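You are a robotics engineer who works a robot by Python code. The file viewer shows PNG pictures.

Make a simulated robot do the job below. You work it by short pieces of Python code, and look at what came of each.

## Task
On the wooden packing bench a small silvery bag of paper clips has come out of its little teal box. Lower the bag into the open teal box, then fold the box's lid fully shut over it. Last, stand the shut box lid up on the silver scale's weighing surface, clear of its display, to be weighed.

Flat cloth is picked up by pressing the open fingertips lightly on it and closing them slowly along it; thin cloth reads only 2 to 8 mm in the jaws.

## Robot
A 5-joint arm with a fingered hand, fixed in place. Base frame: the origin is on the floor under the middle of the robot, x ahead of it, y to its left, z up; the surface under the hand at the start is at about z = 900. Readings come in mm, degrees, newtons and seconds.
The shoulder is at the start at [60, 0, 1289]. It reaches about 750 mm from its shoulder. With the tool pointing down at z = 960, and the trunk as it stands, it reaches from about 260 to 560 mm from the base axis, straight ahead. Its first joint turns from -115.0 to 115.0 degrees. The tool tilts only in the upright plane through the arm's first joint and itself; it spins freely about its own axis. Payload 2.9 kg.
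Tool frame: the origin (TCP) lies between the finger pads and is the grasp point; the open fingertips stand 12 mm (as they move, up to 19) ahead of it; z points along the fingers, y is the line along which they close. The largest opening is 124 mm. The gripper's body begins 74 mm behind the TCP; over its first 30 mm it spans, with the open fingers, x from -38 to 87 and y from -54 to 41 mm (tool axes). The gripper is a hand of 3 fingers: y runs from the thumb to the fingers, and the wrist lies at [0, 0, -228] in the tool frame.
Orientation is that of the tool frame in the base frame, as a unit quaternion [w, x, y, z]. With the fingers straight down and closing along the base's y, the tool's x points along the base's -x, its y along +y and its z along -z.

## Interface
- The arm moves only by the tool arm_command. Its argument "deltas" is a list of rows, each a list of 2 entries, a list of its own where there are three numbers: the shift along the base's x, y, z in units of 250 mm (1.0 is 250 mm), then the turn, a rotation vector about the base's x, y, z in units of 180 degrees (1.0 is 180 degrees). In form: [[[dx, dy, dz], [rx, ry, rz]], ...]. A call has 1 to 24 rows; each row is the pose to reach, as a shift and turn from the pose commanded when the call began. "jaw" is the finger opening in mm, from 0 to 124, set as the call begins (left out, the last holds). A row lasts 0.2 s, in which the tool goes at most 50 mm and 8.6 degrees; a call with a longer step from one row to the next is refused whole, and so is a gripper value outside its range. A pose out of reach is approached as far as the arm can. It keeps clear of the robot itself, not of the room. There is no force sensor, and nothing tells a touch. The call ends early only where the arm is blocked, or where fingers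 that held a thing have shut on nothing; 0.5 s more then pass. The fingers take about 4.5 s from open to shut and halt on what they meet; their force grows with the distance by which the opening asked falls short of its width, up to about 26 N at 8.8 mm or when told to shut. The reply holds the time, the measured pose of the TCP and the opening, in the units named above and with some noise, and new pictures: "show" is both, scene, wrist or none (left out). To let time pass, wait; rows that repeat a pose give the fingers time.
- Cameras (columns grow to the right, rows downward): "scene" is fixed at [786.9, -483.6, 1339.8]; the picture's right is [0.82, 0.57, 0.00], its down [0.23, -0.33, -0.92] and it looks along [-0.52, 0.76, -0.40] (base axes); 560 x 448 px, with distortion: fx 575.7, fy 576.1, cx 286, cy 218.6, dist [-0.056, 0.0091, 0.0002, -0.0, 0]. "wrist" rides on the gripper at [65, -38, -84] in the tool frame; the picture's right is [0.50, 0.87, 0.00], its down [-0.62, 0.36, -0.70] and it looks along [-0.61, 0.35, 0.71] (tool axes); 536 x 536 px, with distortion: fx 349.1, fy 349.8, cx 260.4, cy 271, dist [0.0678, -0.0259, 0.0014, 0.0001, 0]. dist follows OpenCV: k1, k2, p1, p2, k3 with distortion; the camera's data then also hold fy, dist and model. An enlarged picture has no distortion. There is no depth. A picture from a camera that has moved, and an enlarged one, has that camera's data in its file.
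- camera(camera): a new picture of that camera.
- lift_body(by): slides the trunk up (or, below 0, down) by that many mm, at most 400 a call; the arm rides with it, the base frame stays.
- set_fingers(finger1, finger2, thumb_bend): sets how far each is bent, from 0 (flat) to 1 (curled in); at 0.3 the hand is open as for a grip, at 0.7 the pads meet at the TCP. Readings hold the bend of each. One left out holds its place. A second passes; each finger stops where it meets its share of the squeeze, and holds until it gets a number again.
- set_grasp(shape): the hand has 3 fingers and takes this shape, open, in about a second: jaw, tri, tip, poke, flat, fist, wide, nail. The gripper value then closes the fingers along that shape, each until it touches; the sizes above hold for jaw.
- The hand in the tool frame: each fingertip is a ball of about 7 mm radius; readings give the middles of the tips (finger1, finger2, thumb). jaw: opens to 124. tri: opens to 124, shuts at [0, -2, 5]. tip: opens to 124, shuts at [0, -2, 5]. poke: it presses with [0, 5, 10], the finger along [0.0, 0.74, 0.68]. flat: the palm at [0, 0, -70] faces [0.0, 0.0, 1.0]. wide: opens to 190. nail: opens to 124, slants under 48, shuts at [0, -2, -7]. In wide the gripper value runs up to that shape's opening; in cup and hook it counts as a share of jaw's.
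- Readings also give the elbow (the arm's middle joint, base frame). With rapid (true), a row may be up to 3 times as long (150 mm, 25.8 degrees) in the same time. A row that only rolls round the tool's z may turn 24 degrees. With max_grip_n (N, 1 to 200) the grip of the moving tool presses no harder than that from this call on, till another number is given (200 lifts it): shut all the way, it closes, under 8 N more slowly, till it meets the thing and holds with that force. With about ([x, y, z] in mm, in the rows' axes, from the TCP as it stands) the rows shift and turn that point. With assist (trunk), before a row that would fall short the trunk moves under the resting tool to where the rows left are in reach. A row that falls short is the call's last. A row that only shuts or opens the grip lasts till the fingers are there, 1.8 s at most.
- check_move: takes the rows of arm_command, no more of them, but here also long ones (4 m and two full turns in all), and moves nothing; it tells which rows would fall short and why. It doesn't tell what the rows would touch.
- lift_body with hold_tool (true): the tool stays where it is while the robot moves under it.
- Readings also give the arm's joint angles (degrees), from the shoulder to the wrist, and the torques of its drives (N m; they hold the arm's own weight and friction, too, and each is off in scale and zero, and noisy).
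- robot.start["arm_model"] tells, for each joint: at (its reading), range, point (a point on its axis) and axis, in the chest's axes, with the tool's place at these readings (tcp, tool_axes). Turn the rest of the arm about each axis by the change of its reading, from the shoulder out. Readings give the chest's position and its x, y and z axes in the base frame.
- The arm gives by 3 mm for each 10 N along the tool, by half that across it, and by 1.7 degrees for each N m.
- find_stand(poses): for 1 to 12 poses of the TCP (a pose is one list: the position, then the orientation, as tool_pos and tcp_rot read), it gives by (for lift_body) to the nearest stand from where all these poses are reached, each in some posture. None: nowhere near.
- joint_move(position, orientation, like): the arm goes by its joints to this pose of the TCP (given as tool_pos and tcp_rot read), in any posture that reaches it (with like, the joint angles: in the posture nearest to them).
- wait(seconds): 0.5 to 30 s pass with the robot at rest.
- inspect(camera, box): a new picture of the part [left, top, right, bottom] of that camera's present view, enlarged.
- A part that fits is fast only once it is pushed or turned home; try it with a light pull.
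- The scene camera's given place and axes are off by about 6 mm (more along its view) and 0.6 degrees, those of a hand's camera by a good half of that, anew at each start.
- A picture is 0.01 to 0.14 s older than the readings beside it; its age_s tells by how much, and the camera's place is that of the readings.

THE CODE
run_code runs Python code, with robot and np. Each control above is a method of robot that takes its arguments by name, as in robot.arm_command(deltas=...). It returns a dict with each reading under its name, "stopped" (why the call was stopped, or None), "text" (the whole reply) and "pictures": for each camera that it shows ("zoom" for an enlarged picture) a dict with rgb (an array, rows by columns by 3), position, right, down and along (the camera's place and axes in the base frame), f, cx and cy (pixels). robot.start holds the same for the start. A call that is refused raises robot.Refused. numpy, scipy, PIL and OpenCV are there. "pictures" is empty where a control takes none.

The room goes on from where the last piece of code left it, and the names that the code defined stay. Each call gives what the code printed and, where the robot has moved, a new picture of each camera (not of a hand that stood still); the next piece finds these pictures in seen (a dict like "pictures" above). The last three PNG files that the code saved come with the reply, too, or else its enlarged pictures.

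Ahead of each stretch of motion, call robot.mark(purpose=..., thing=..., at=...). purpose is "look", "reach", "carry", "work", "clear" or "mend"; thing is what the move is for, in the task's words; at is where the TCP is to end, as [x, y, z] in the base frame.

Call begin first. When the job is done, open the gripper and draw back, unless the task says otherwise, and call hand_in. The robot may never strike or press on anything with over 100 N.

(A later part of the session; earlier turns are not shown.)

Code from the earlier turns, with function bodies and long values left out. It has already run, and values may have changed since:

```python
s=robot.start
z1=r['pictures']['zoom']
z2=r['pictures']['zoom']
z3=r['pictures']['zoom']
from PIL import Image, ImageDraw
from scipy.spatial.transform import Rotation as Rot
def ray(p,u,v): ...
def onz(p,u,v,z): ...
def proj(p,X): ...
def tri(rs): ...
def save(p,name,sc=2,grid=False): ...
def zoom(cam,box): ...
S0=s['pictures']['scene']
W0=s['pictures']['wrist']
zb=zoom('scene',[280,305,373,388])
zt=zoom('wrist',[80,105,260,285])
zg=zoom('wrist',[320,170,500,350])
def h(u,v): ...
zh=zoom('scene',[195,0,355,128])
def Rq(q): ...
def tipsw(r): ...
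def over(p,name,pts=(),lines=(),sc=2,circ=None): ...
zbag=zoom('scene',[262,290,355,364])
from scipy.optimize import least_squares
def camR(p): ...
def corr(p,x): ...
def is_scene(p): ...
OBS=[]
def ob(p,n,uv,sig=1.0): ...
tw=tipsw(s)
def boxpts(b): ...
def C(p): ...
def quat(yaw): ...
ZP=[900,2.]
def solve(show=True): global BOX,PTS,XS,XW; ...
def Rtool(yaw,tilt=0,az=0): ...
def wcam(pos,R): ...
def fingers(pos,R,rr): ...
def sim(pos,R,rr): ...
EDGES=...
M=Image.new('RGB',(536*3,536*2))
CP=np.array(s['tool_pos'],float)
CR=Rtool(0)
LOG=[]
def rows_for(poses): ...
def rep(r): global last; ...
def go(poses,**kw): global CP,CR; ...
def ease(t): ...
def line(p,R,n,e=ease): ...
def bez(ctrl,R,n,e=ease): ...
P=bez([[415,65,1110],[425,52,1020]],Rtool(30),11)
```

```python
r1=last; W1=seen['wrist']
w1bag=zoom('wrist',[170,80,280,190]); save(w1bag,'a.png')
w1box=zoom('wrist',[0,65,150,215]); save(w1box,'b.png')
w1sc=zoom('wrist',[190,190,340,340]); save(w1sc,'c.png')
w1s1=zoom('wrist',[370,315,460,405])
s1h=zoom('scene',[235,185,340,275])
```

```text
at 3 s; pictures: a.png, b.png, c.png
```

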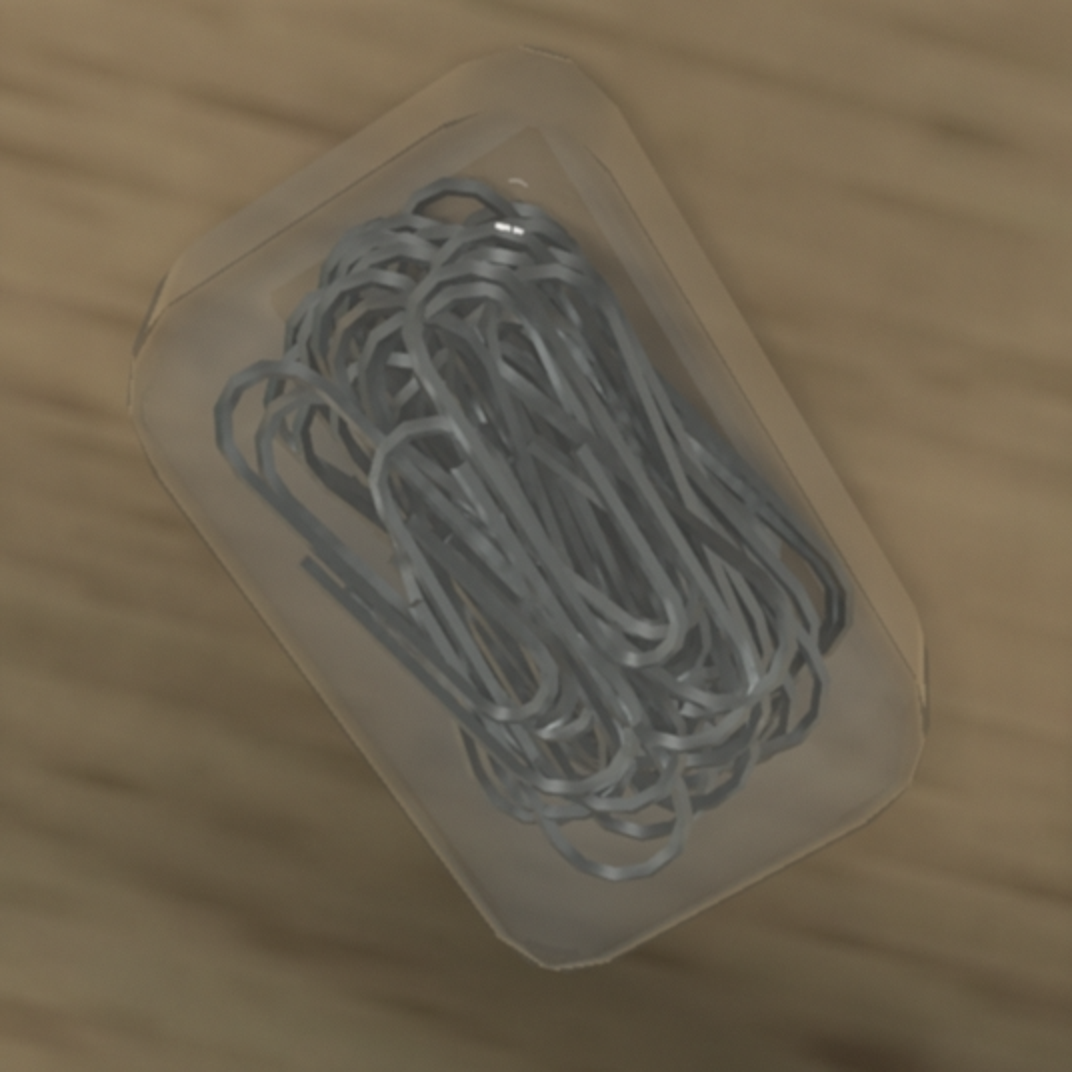

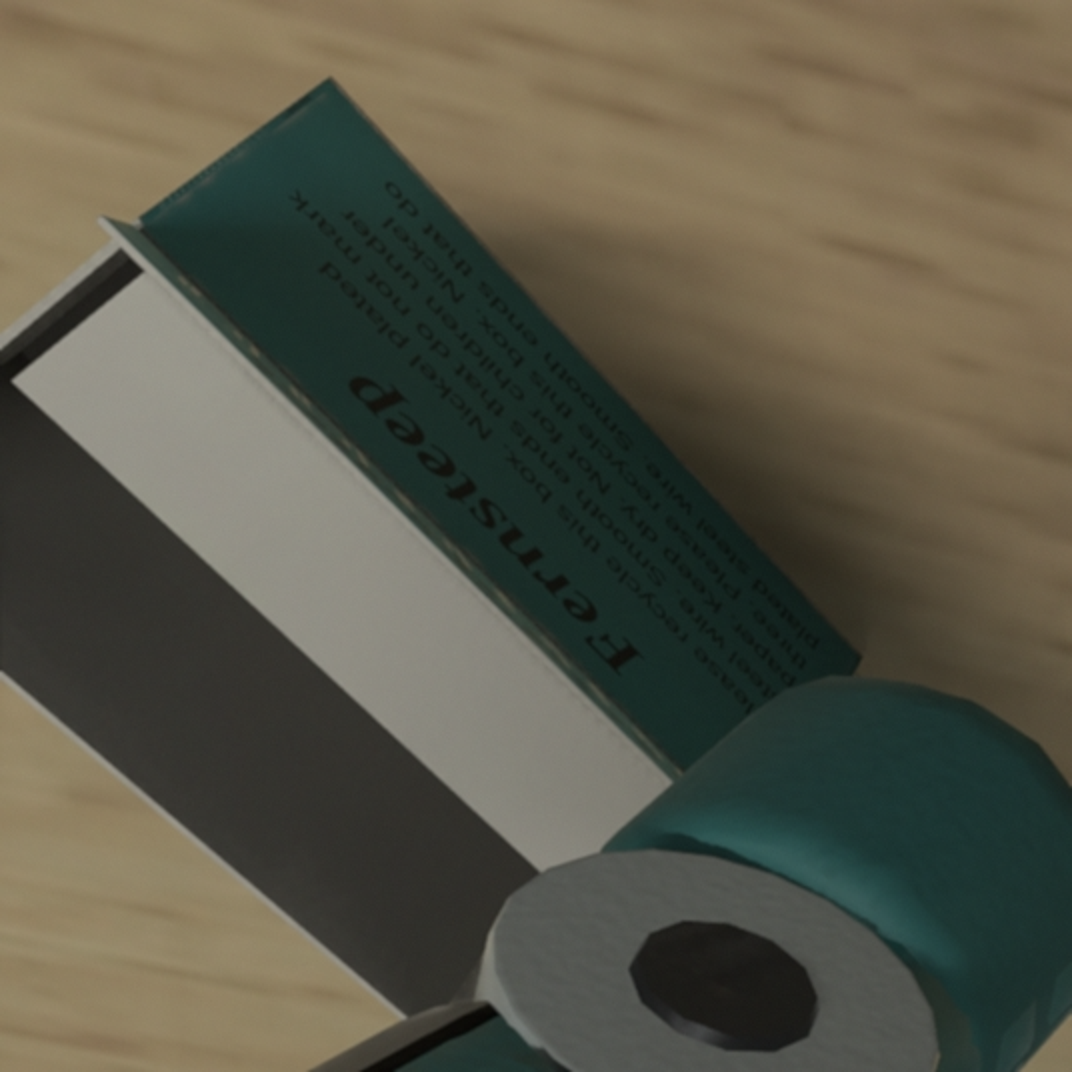

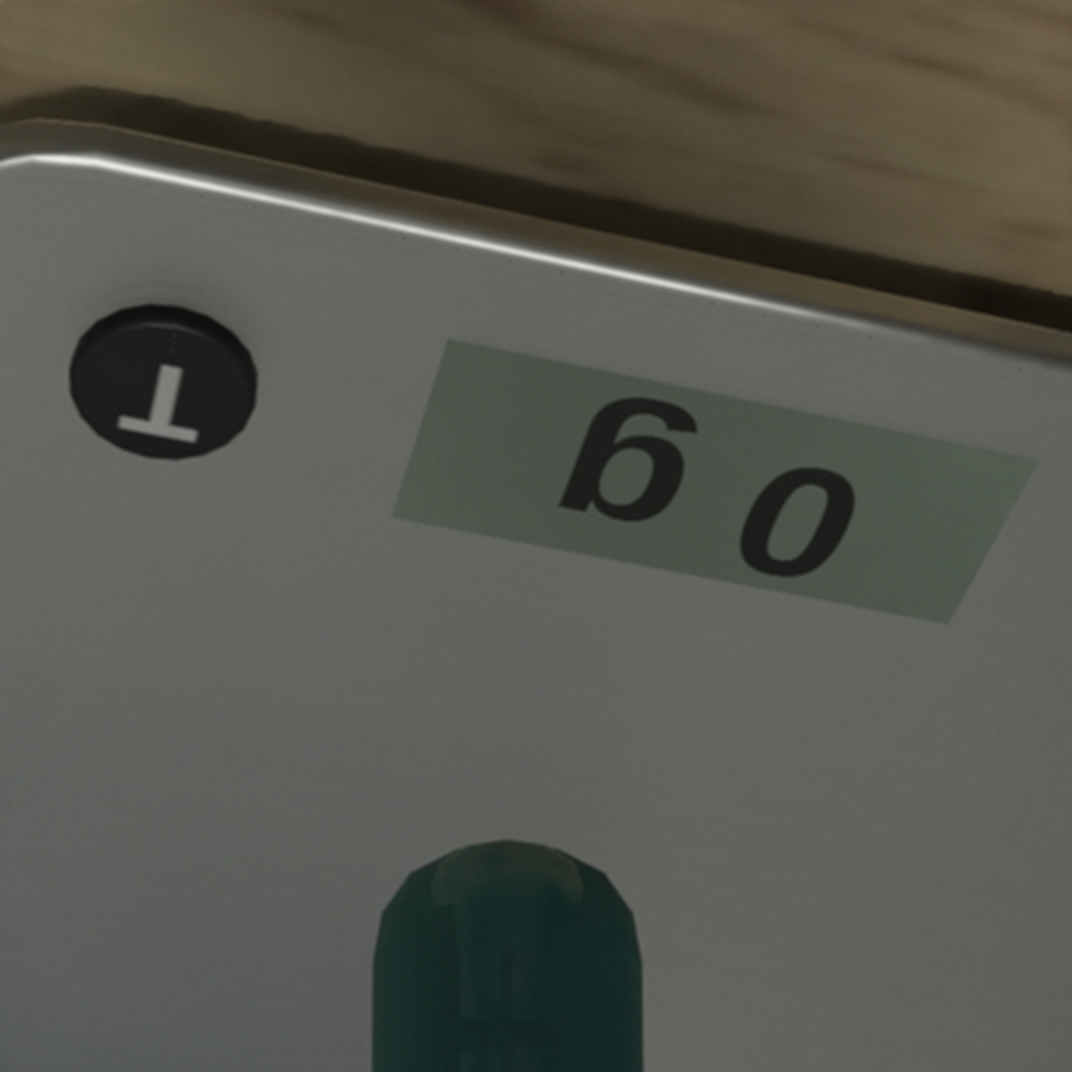

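```python
save(w1s1,'a.png'); over(C(s1h),'b.png',tipsw(r1),circ=7)
print(proj(C(s1h),tipsw(r1))*2+.5)
```

```text
[[242.46 543.3 ]
 [791.09 555.61]
 [474.67 780.69]]
at 3 s; pictures: a.png, b.png
```

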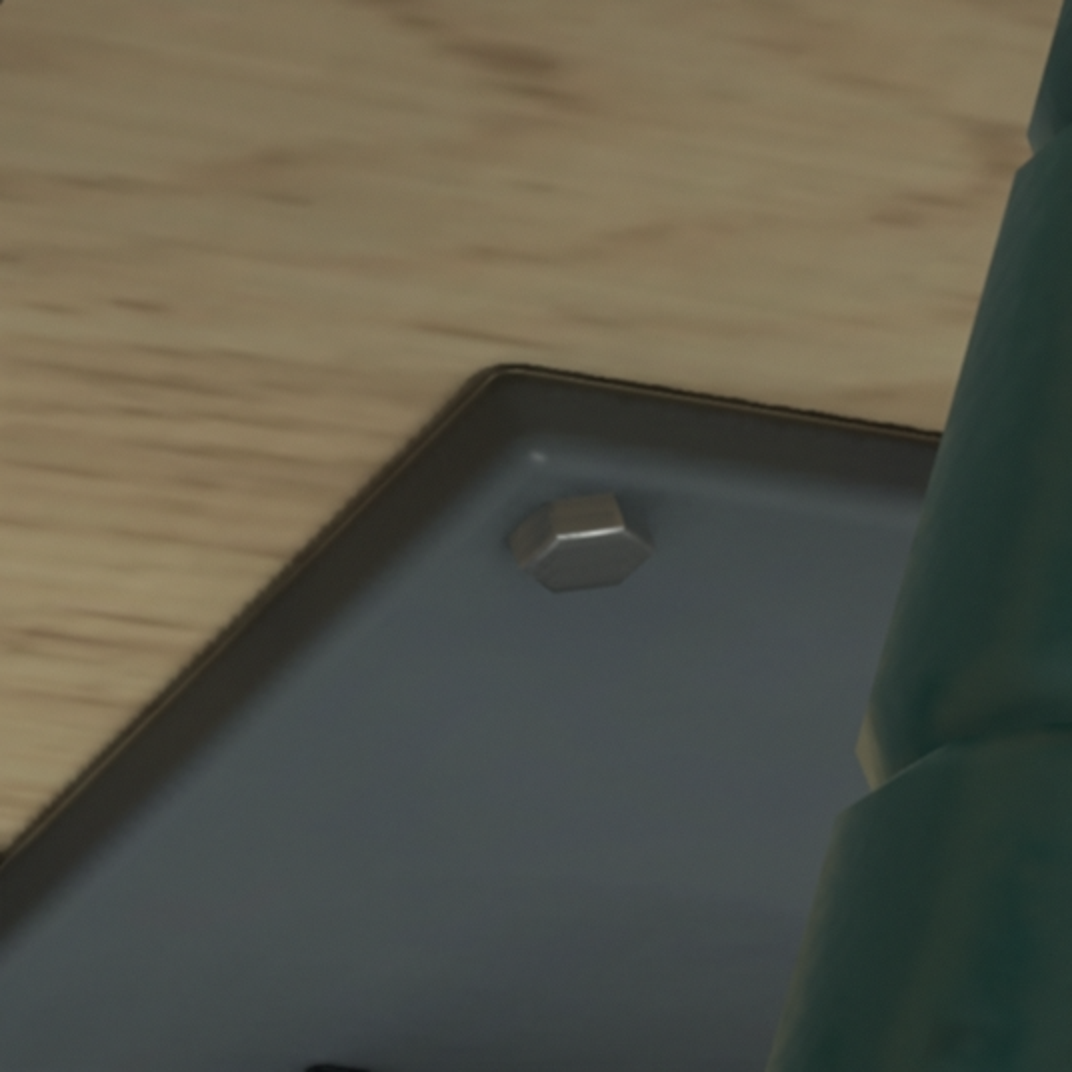

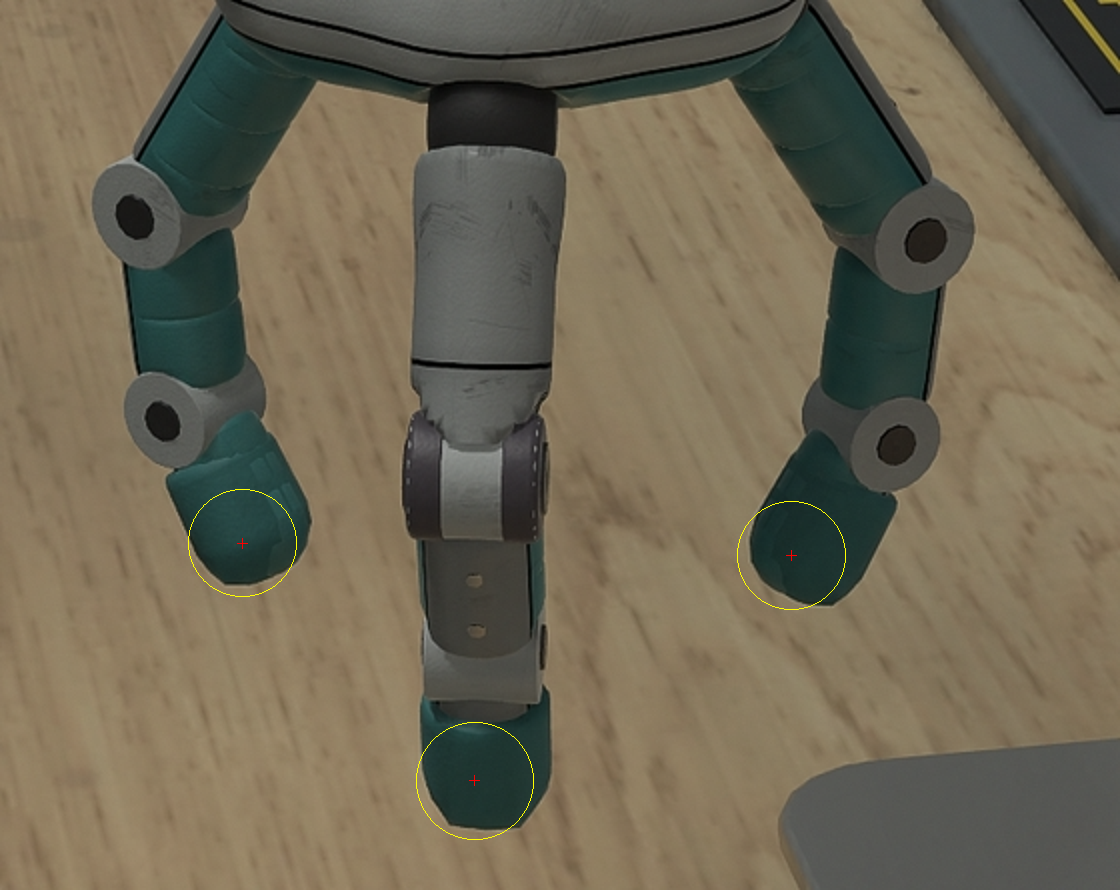

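```python
for n,uv in {'T':(163,397),'d1':(1039,460),'d2':(948,625),'d3':(391,517),'d4':(448,338)}.items(): ob(w1sc,n,h(*uv),2.)
ob(w1s1,'s1',h(590,562),3.)
for n,uv in {'b--':(331,77),'b-+':(862,657),'t--':(139,220),'l-':(100,216)}.items(): ob(w1box,'B'+n,h(*uv),2.)
t1=tipsw(r1)
for X,uv in zip(t1,[(250,533),(805,551),(486,774)]): ob(s1h,X,h(*uv),3.)
ZP=[900,5.]
r=solve()
# bag silhouettes
SIL=[(w1bag,[h(*p) for p in [(525,45),(575,60),(615,103),(905,590),(926,650),(930,720),(912,785),(865,825),(607,963),(555,971),(497,937),(158,475),(130,410),(135,350),(165,275),(207,232),(465,64)]]),
 (z2,[(125,150),(137,135),(163,119),(185,115),(205,121),(405,221),(424,238),(433,257),(433,282),(410,375),(380,410),(365,416),(340,409),(135,308),(117,294),(111,275)]),
 (zbag,[h(*p) for p in [(408,203),(384,210),(205,362),(197,385),(197,460),(205,488),(235,508),(360,564),(395,568),(425,555),(435,207),(570,263)]])]
from scipy.spatial import ConvexHull
def bagverts(b,R=None):
    cx,cy,z0,yaw,W,L,H,rc,ch=b; V=[]
    for z,ins in [(0,ch),(ch*.3,ch*.3),(ch,0),(H-ch,0),(H-ch*.3,ch*.3),(H,ch)]:
        for sx,sy,a0 in [(1,1,0),(-1,1,90),(-1,-1,180),(1,-1,270)]:
            for a in np.radians([a0,a0+45,a0+90]):
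                V.append([sx*(W/2-rc)+(rc-ins)*np.cos(a),sy*(L/2-rc)+(rc-ins)*np.sin(a),z])
    return (Rot.from_euler('z',yaw,degrees=True) if R is None else R).apply(V)+[cx,cy,z0]
def sres(V,SIL):
    res=[]
    for p,uvs in SIL:
        q=C(p); E=ConvexHull(proj(q,V)).equations
        sc=((V.mean(0)-q['position'])@q['along'])/q['f']
        res+=list((np.array(uvs)@E[:,:2].T+E[:,2]).max(1)*sc)
    return res
def fitbag(SIL):
    f=lambda b: np.array(sres(bagverts(b),SIL)+[(b[2]-BOX[2])*.3])
    r=least_squares(f,[444,50,900,0,30,44,22,5,3]); print('bag',r.x,'rms',np.sqrt(np.mean(r.fun**2))); return r.x
BAG=fitbag(SIL)
def baglines(V): return [list(V[i*12:i*12+12])+[V[i*12]] for i in (0,2,3,5)]
over(C(w1bag),'a.png',lines=baglines(bagverts(BAG)));over(C(zbag),'b.png',lines=baglines(bagverts(BAG))+[[boxpts(BOX)[k] for k in L] for L in EDGES])
```

```text
scene [ 4.45  1.03 -2.17 -0.36  0.33  0.09] wrist [ 2.29 -2.18  1.32 -0.09 -0.36  0.03] 
box [529.51   7.78 900.57  -0.1   37.7   51.63  28.68 123.92  38.54] 
sd [0.85 1.11 1.42 0.22 0.26 0.27 0.26 0.35 0.28] 
rms 0.4448560443507491 max 1.3949836469738444
{'T': array([491.92, 105.05, 921.01]), 'd1': array([423.84, 157.03, 917.83]), 'd2': array([440.72, 173.64, 918.24]), 'd3': array([483.03, 131.21, 918.17]), 'd4': array([466.05, 114.22, 918.33]), 's1': array([407.42, 338.22, 913.05]), 's2': array([576.28, 506.42, 911.78])}
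bag [444.78  50.62 901.36   0.02  29.76  43.8   18.14   5.12   3.58] rms 0.21140911626502393
at 3 s; pictures: a.png, b.png
```

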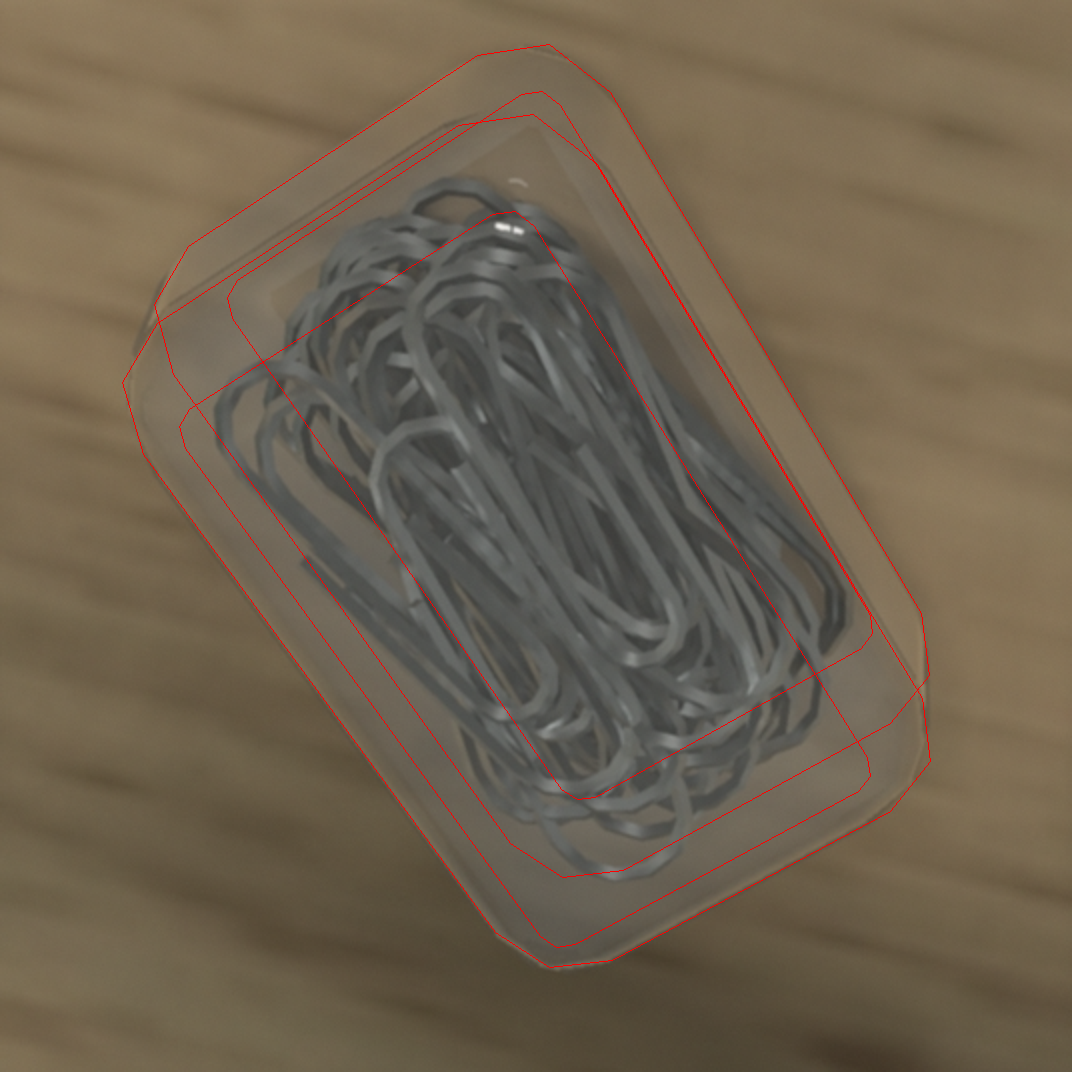

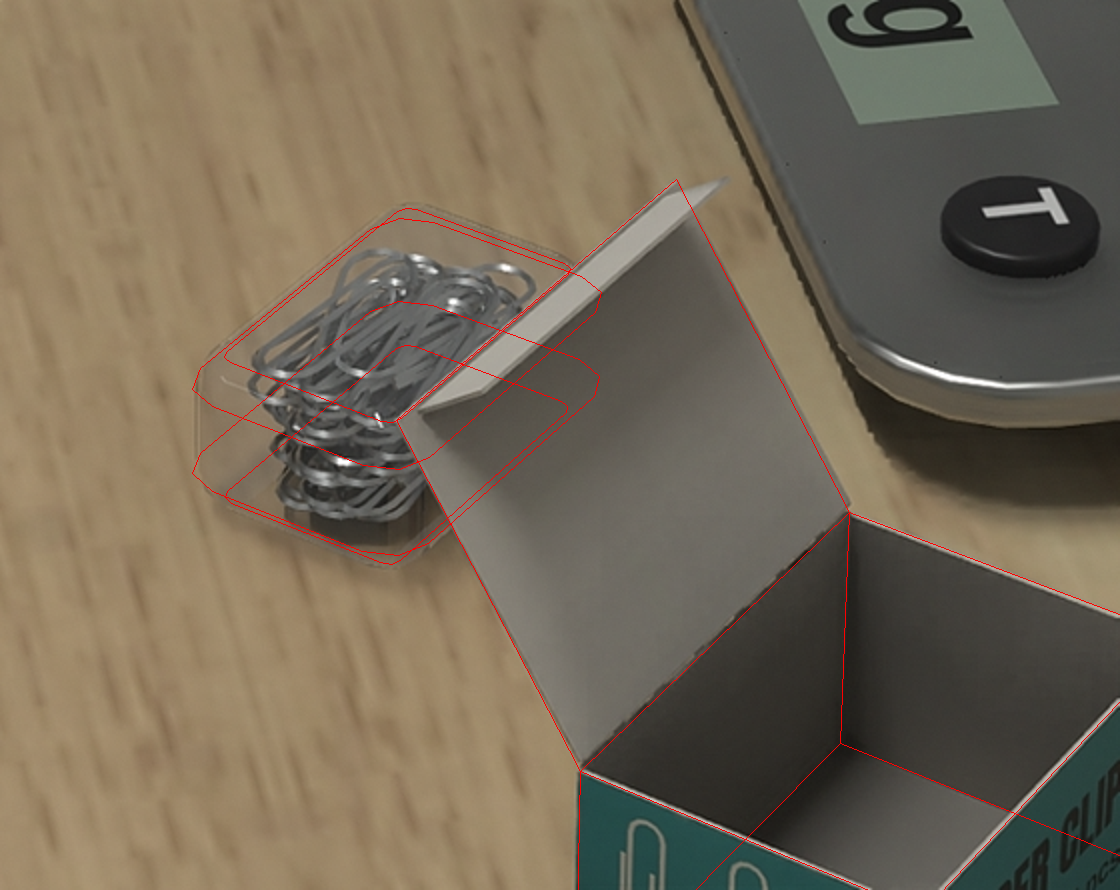

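```python
robot.mark(purpose='reach',thing='bag of paper clips',at=[428,51,919])
r=go(bez([[428.3,51.2,980],[428.3,51.2,919.5]],Rtool(30),9),jaw=66)
r2=last
w2=zoom('wrist',[110,150,330,370]); over(C(w2),'a.png',tipsw(r2),lines=baglines(bagverts(BAG)),circ=7)
s2=zoom('scene',[245,275,350,360]); over(C(s2),'b.png',tipsw(r2),circ=7)
```

```text
t 5.8 stopped None pos [425.7, 49.6, 918.9] cmd [428.3  51.2 919.5] roterr [-0.11 -0.03 -0.09] w 66.4 bend [0.49, 0.49, 0.48]
tips [[34.0, 20.4, 5.3], [-33.8, 20.2, 5.2], [-0.3, -39.6, 5.3]] 
world [[386.1, 50.3, 913.6], [444.9, 84.0, 913.6], [445.7, 15.4, 913.7]] 
q [-7.6, 69.2, 0.0, 98.2, 0.0, 12.5, -112.3] tau [-0.33, -8.07, -0.91, -1.0, 0.0, -0.15, -0.04]
at 6 s; pictures: scene, wrist, a.png, b.png
```

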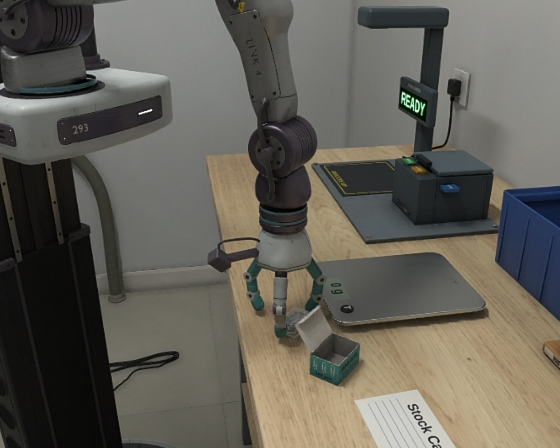

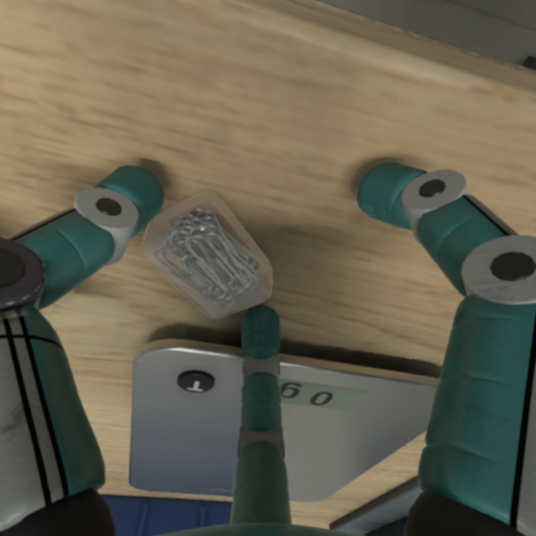

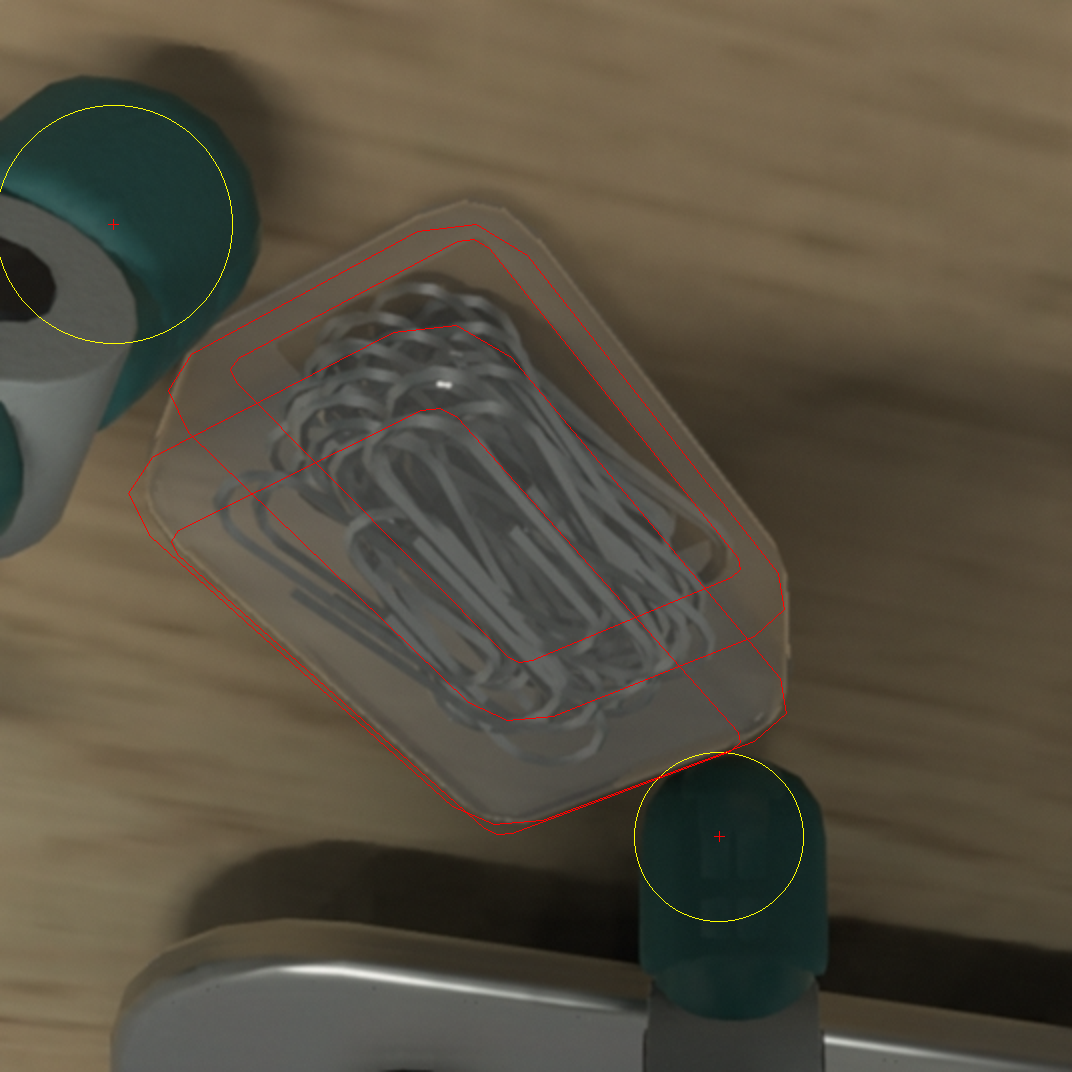

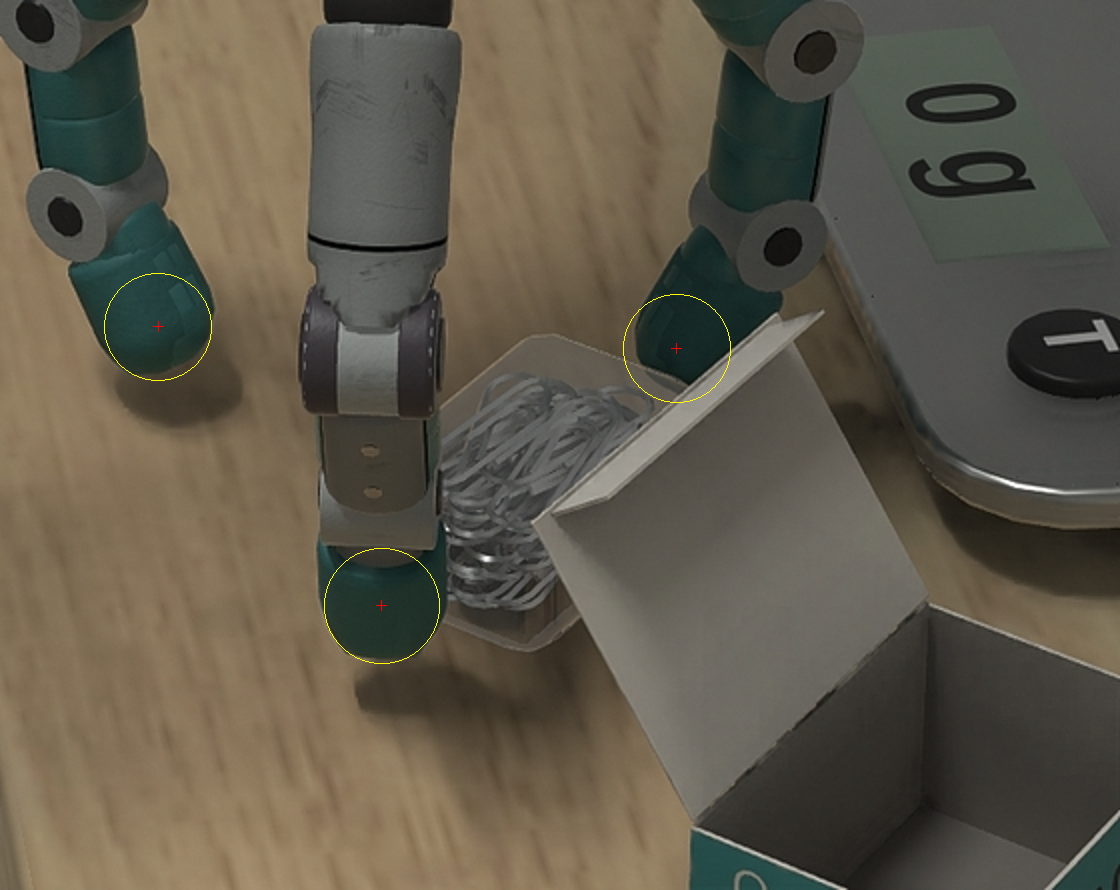

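```python
for i in range(3):
    c=robot.camera(camera='wrist'); print({k:v for k,v in c.items() if k in('tool_pos','clock','text')},c['pictures']['wrist']['position'])
print(w2['position'])
w2sc=zoom('wrist',[165,290,395,490]); save(w2sc,'a.png')
```

```text
{'text': 'taken'} [ 388.2  -14.5 1002.8]
{'text': 'taken'} [ 388.2  -14.5 1002.8]
{'text': 'taken'} [ 388.2  -14.5 1002.8]
[ 388.2  -14.5 1002.8]
at 6 s; pictures: a.png
```

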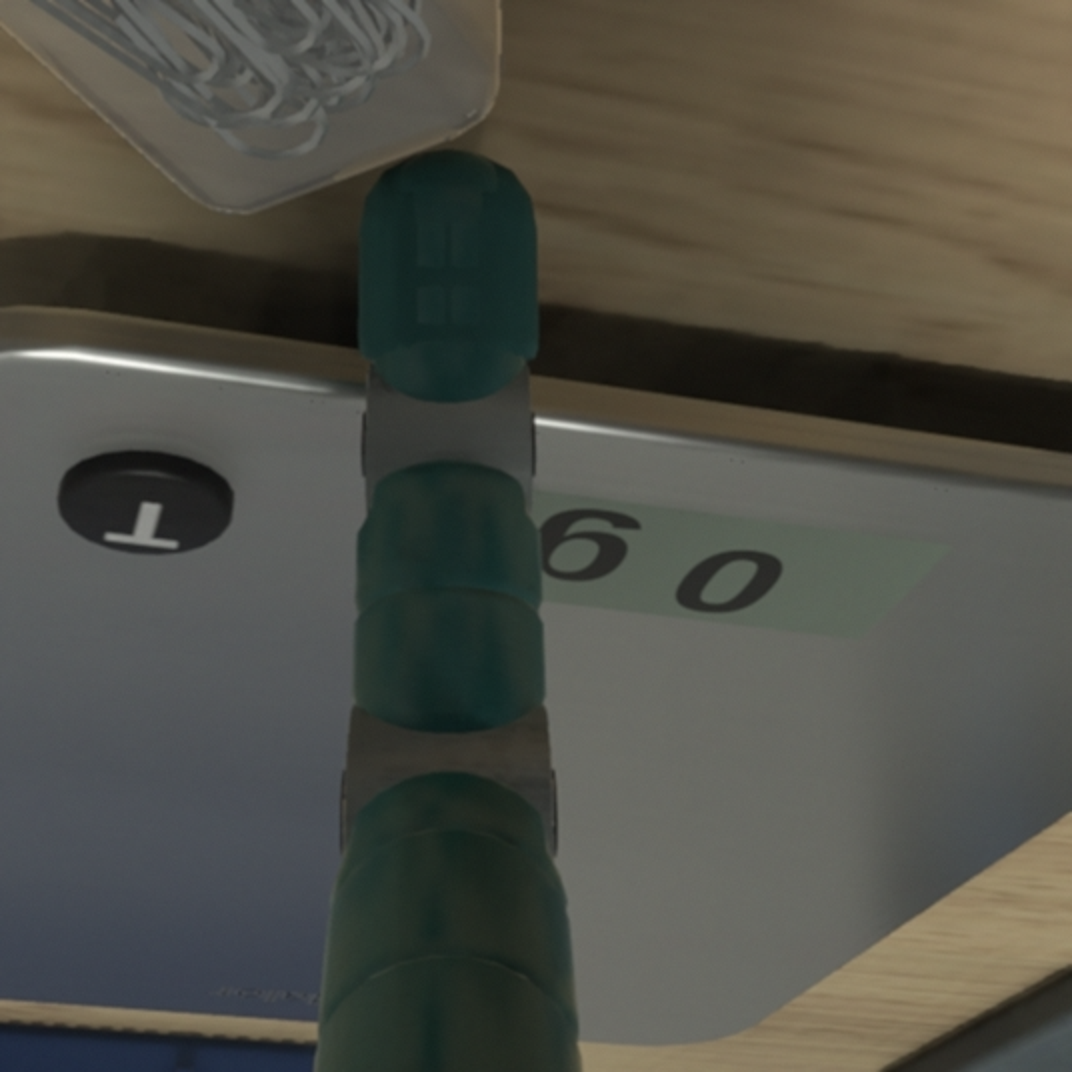

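```python
W2=seen['wrist']; t2=tipsw(r2)
for n,uv in {'T':(148,523),'d1':(952,546),'d2':(865,637)}.items(): ob(w2sc,n,h(*uv),2.5)
ob(w2,t2[1],h(733,843),3.5); ob(w2,t2[2],h(130,205),6.); ob(W2,t2[0],(382,190),3.)
for X,uv in zip(t2,[(157,322),(688,342),(383,602)]): ob(s2,X,h(*uv),3.)
r=solve()
SIL.append((w2,[h(*p) for p in [(465,201),(505,208),(548,245),(768,532),(787,580),(790,650),(783,705),(755,731),(535,820),(490,822),(460,800),(165,530),(146,490),(152,450),(172,385),(187,352),(218,324),(408,220)]]))
BAG=fitbag(SIL)
f=lambda x: np.array(sres(bagverts(np.r_[x[0],x[1],BAG[2],x[2],BAG[4:]]),SIL[-1:]))
print(least_squares(f,[444,50,0]).x)
over(C(w2),'a.png',tipsw(r2),lines=baglines(bagverts(BAG)),circ=7)
```

```text
scene [ 6.9  -0.24 -4.25 -0.47  0.15  0.09] wrist [ 0.83 -1.55  0.94  0.09 -0.04  0.02] 
box [530.18   7.62 900.23   0.05  37.81  51.66  28.81 123.68  38.65] 
sd [0.39 0.51 0.64 0.19 0.21 0.24 0.23 0.32 0.23] 
rms 0.6426816218515851 max 1.9413402531187671
{'T': array([492.13, 105.28, 920.1 ]), 'd1': array([423.8 , 157.34, 916.82]), 'd2': array([440.48, 174.22, 916.99]), 'd3': array([483.17, 131.48, 917.47]), 'd4': array([466.22, 114.39, 917.68]), 's1': array([406.5 , 339.01, 912.39]), 's2': array([575.46, 508.72, 910.06])}
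bag [444.97  50.45 901.05   0.11  29.81  44.23  16.94   5.52   2.72] rms 0.36029335536730484
[444.64  49.96  -0.31]
at 6 s; pictures: a.png
```

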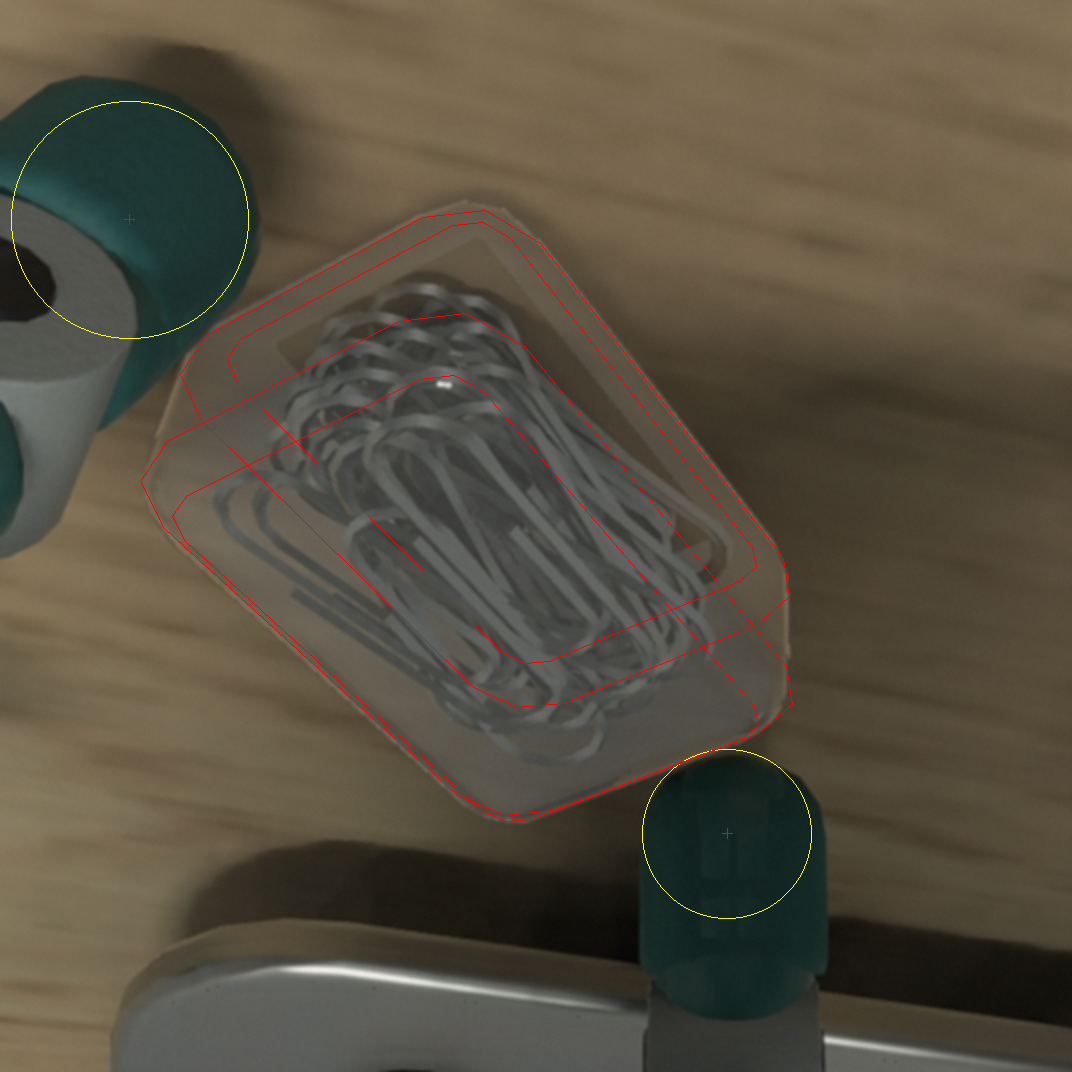

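```python
robot.mark(purpose='reach',thing='bag of paper clips',at=[428,50,918])
p=CP+[2.2,0.4,-0.9]
r=go([(p,CR)]*4,jaw=47,max_grip_n=7)
r3=last
w3=zoom('wrist',[110,150,330,370]); over(C(w3),'a.png',tipsw(r3),lines=baglines(bagverts(BAG)),circ=7)
s3=zoom('scene',[245,275,350,360]); over(C(s3),'b.png',tipsw(r3),circ=7)
```

```text
t 6.9 stopped None pos [428.0, 50.2, 919.3] cmd [430.5  51.6 918.6] roterr [-0.11 -0.03 -0.09] w 45.9 bend [0.55, 0.55, 0.55]
tips [[24.2, 15.0, 4.8], [-26.1, 15.1, 4.8], [0.3, -30.3, 4.9]] 
world [[399.5, 51.1, 914.5], [443.1, 76.3, 914.5], [442.8, 23.8, 914.5]] 
q [-7.7, 69.5, 0.0, 97.4, 0.0, 13.0, -112.3] tau [-0.04, -8.04, -0.74, -1.0, 0.0, -0.08, -0.04]
at 7 s; pictures: scene, wrist, a.png, b.png
```

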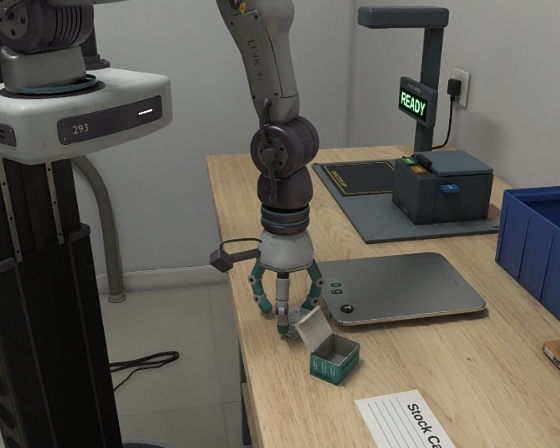

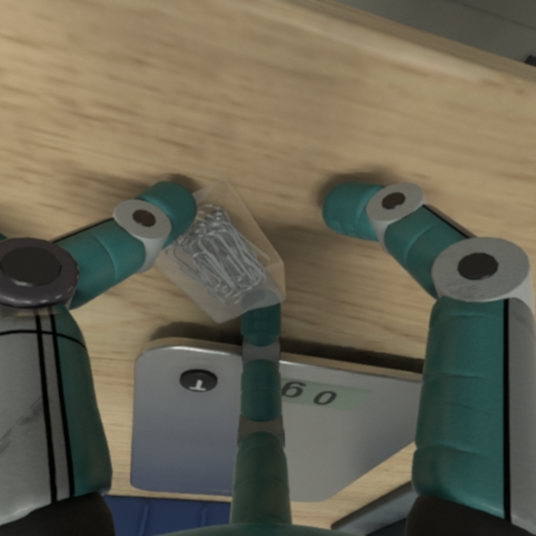

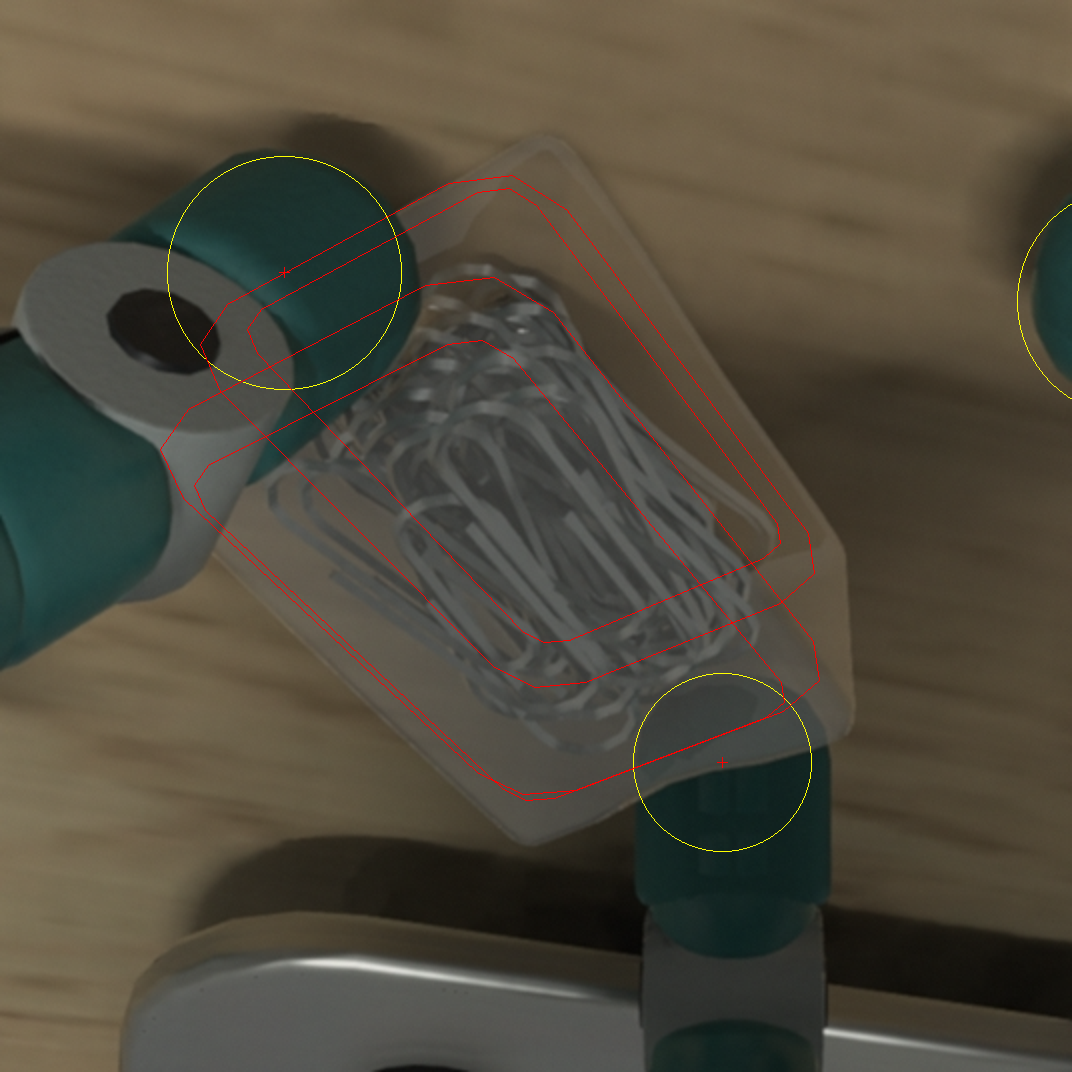

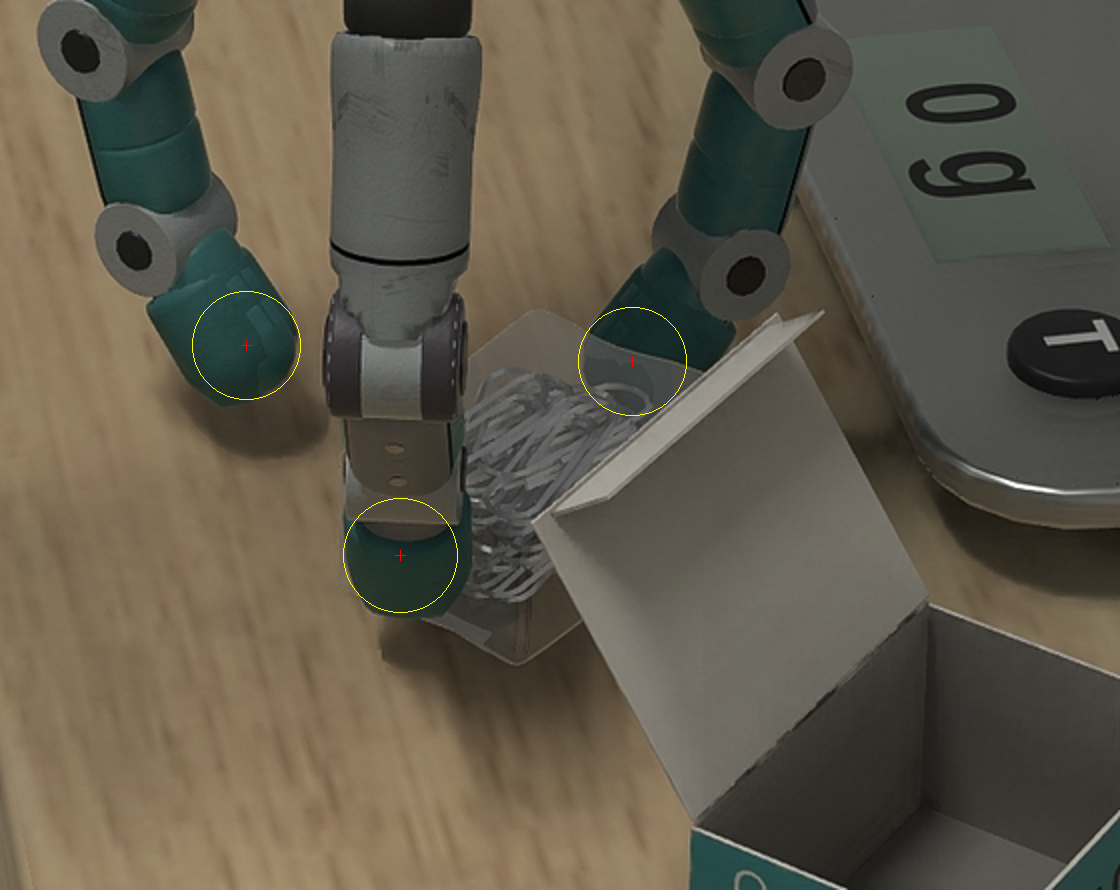

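```python
robot.mark(purpose='carry',thing='bag of paper clips',at=[515,8,942])
r=go(line(CP+[0,0,28],CR,5))
r4=last
w4=zoom('wrist',[110,150,330,370]); save(w4,'a.png')
s4=zoom('scene',[245,260,350,345]); over(C(s4),'b.png',tipsw(r4),circ=7)
```

```text
t 8.2 stopped None pos [429.3, 48.9, 947.5] cmd [430.5  51.6 946.6] roterr [-0.11 -0.03 -0.09] w 46.9 bend [0.55, 0.54, 0.55]
tips [[25.3, 15.7, 5.3], [-27.2, 14.6, 5.2], [0.3, -30.3, 4.9]] 
world [[399.5, 49.9, 942.2], [445.6, 75.1, 942.3], [444.1, 22.5, 942.7]] 
q [-7.5, 64.3, 0.0, 100.5, 0.0, 15.1, -112.5] tau [0.07, -7.61, -0.69, -1.4, 0.01, 0.02, -0.07]
at 8 s; pictures: scene, wrist, a.png, b.png
```

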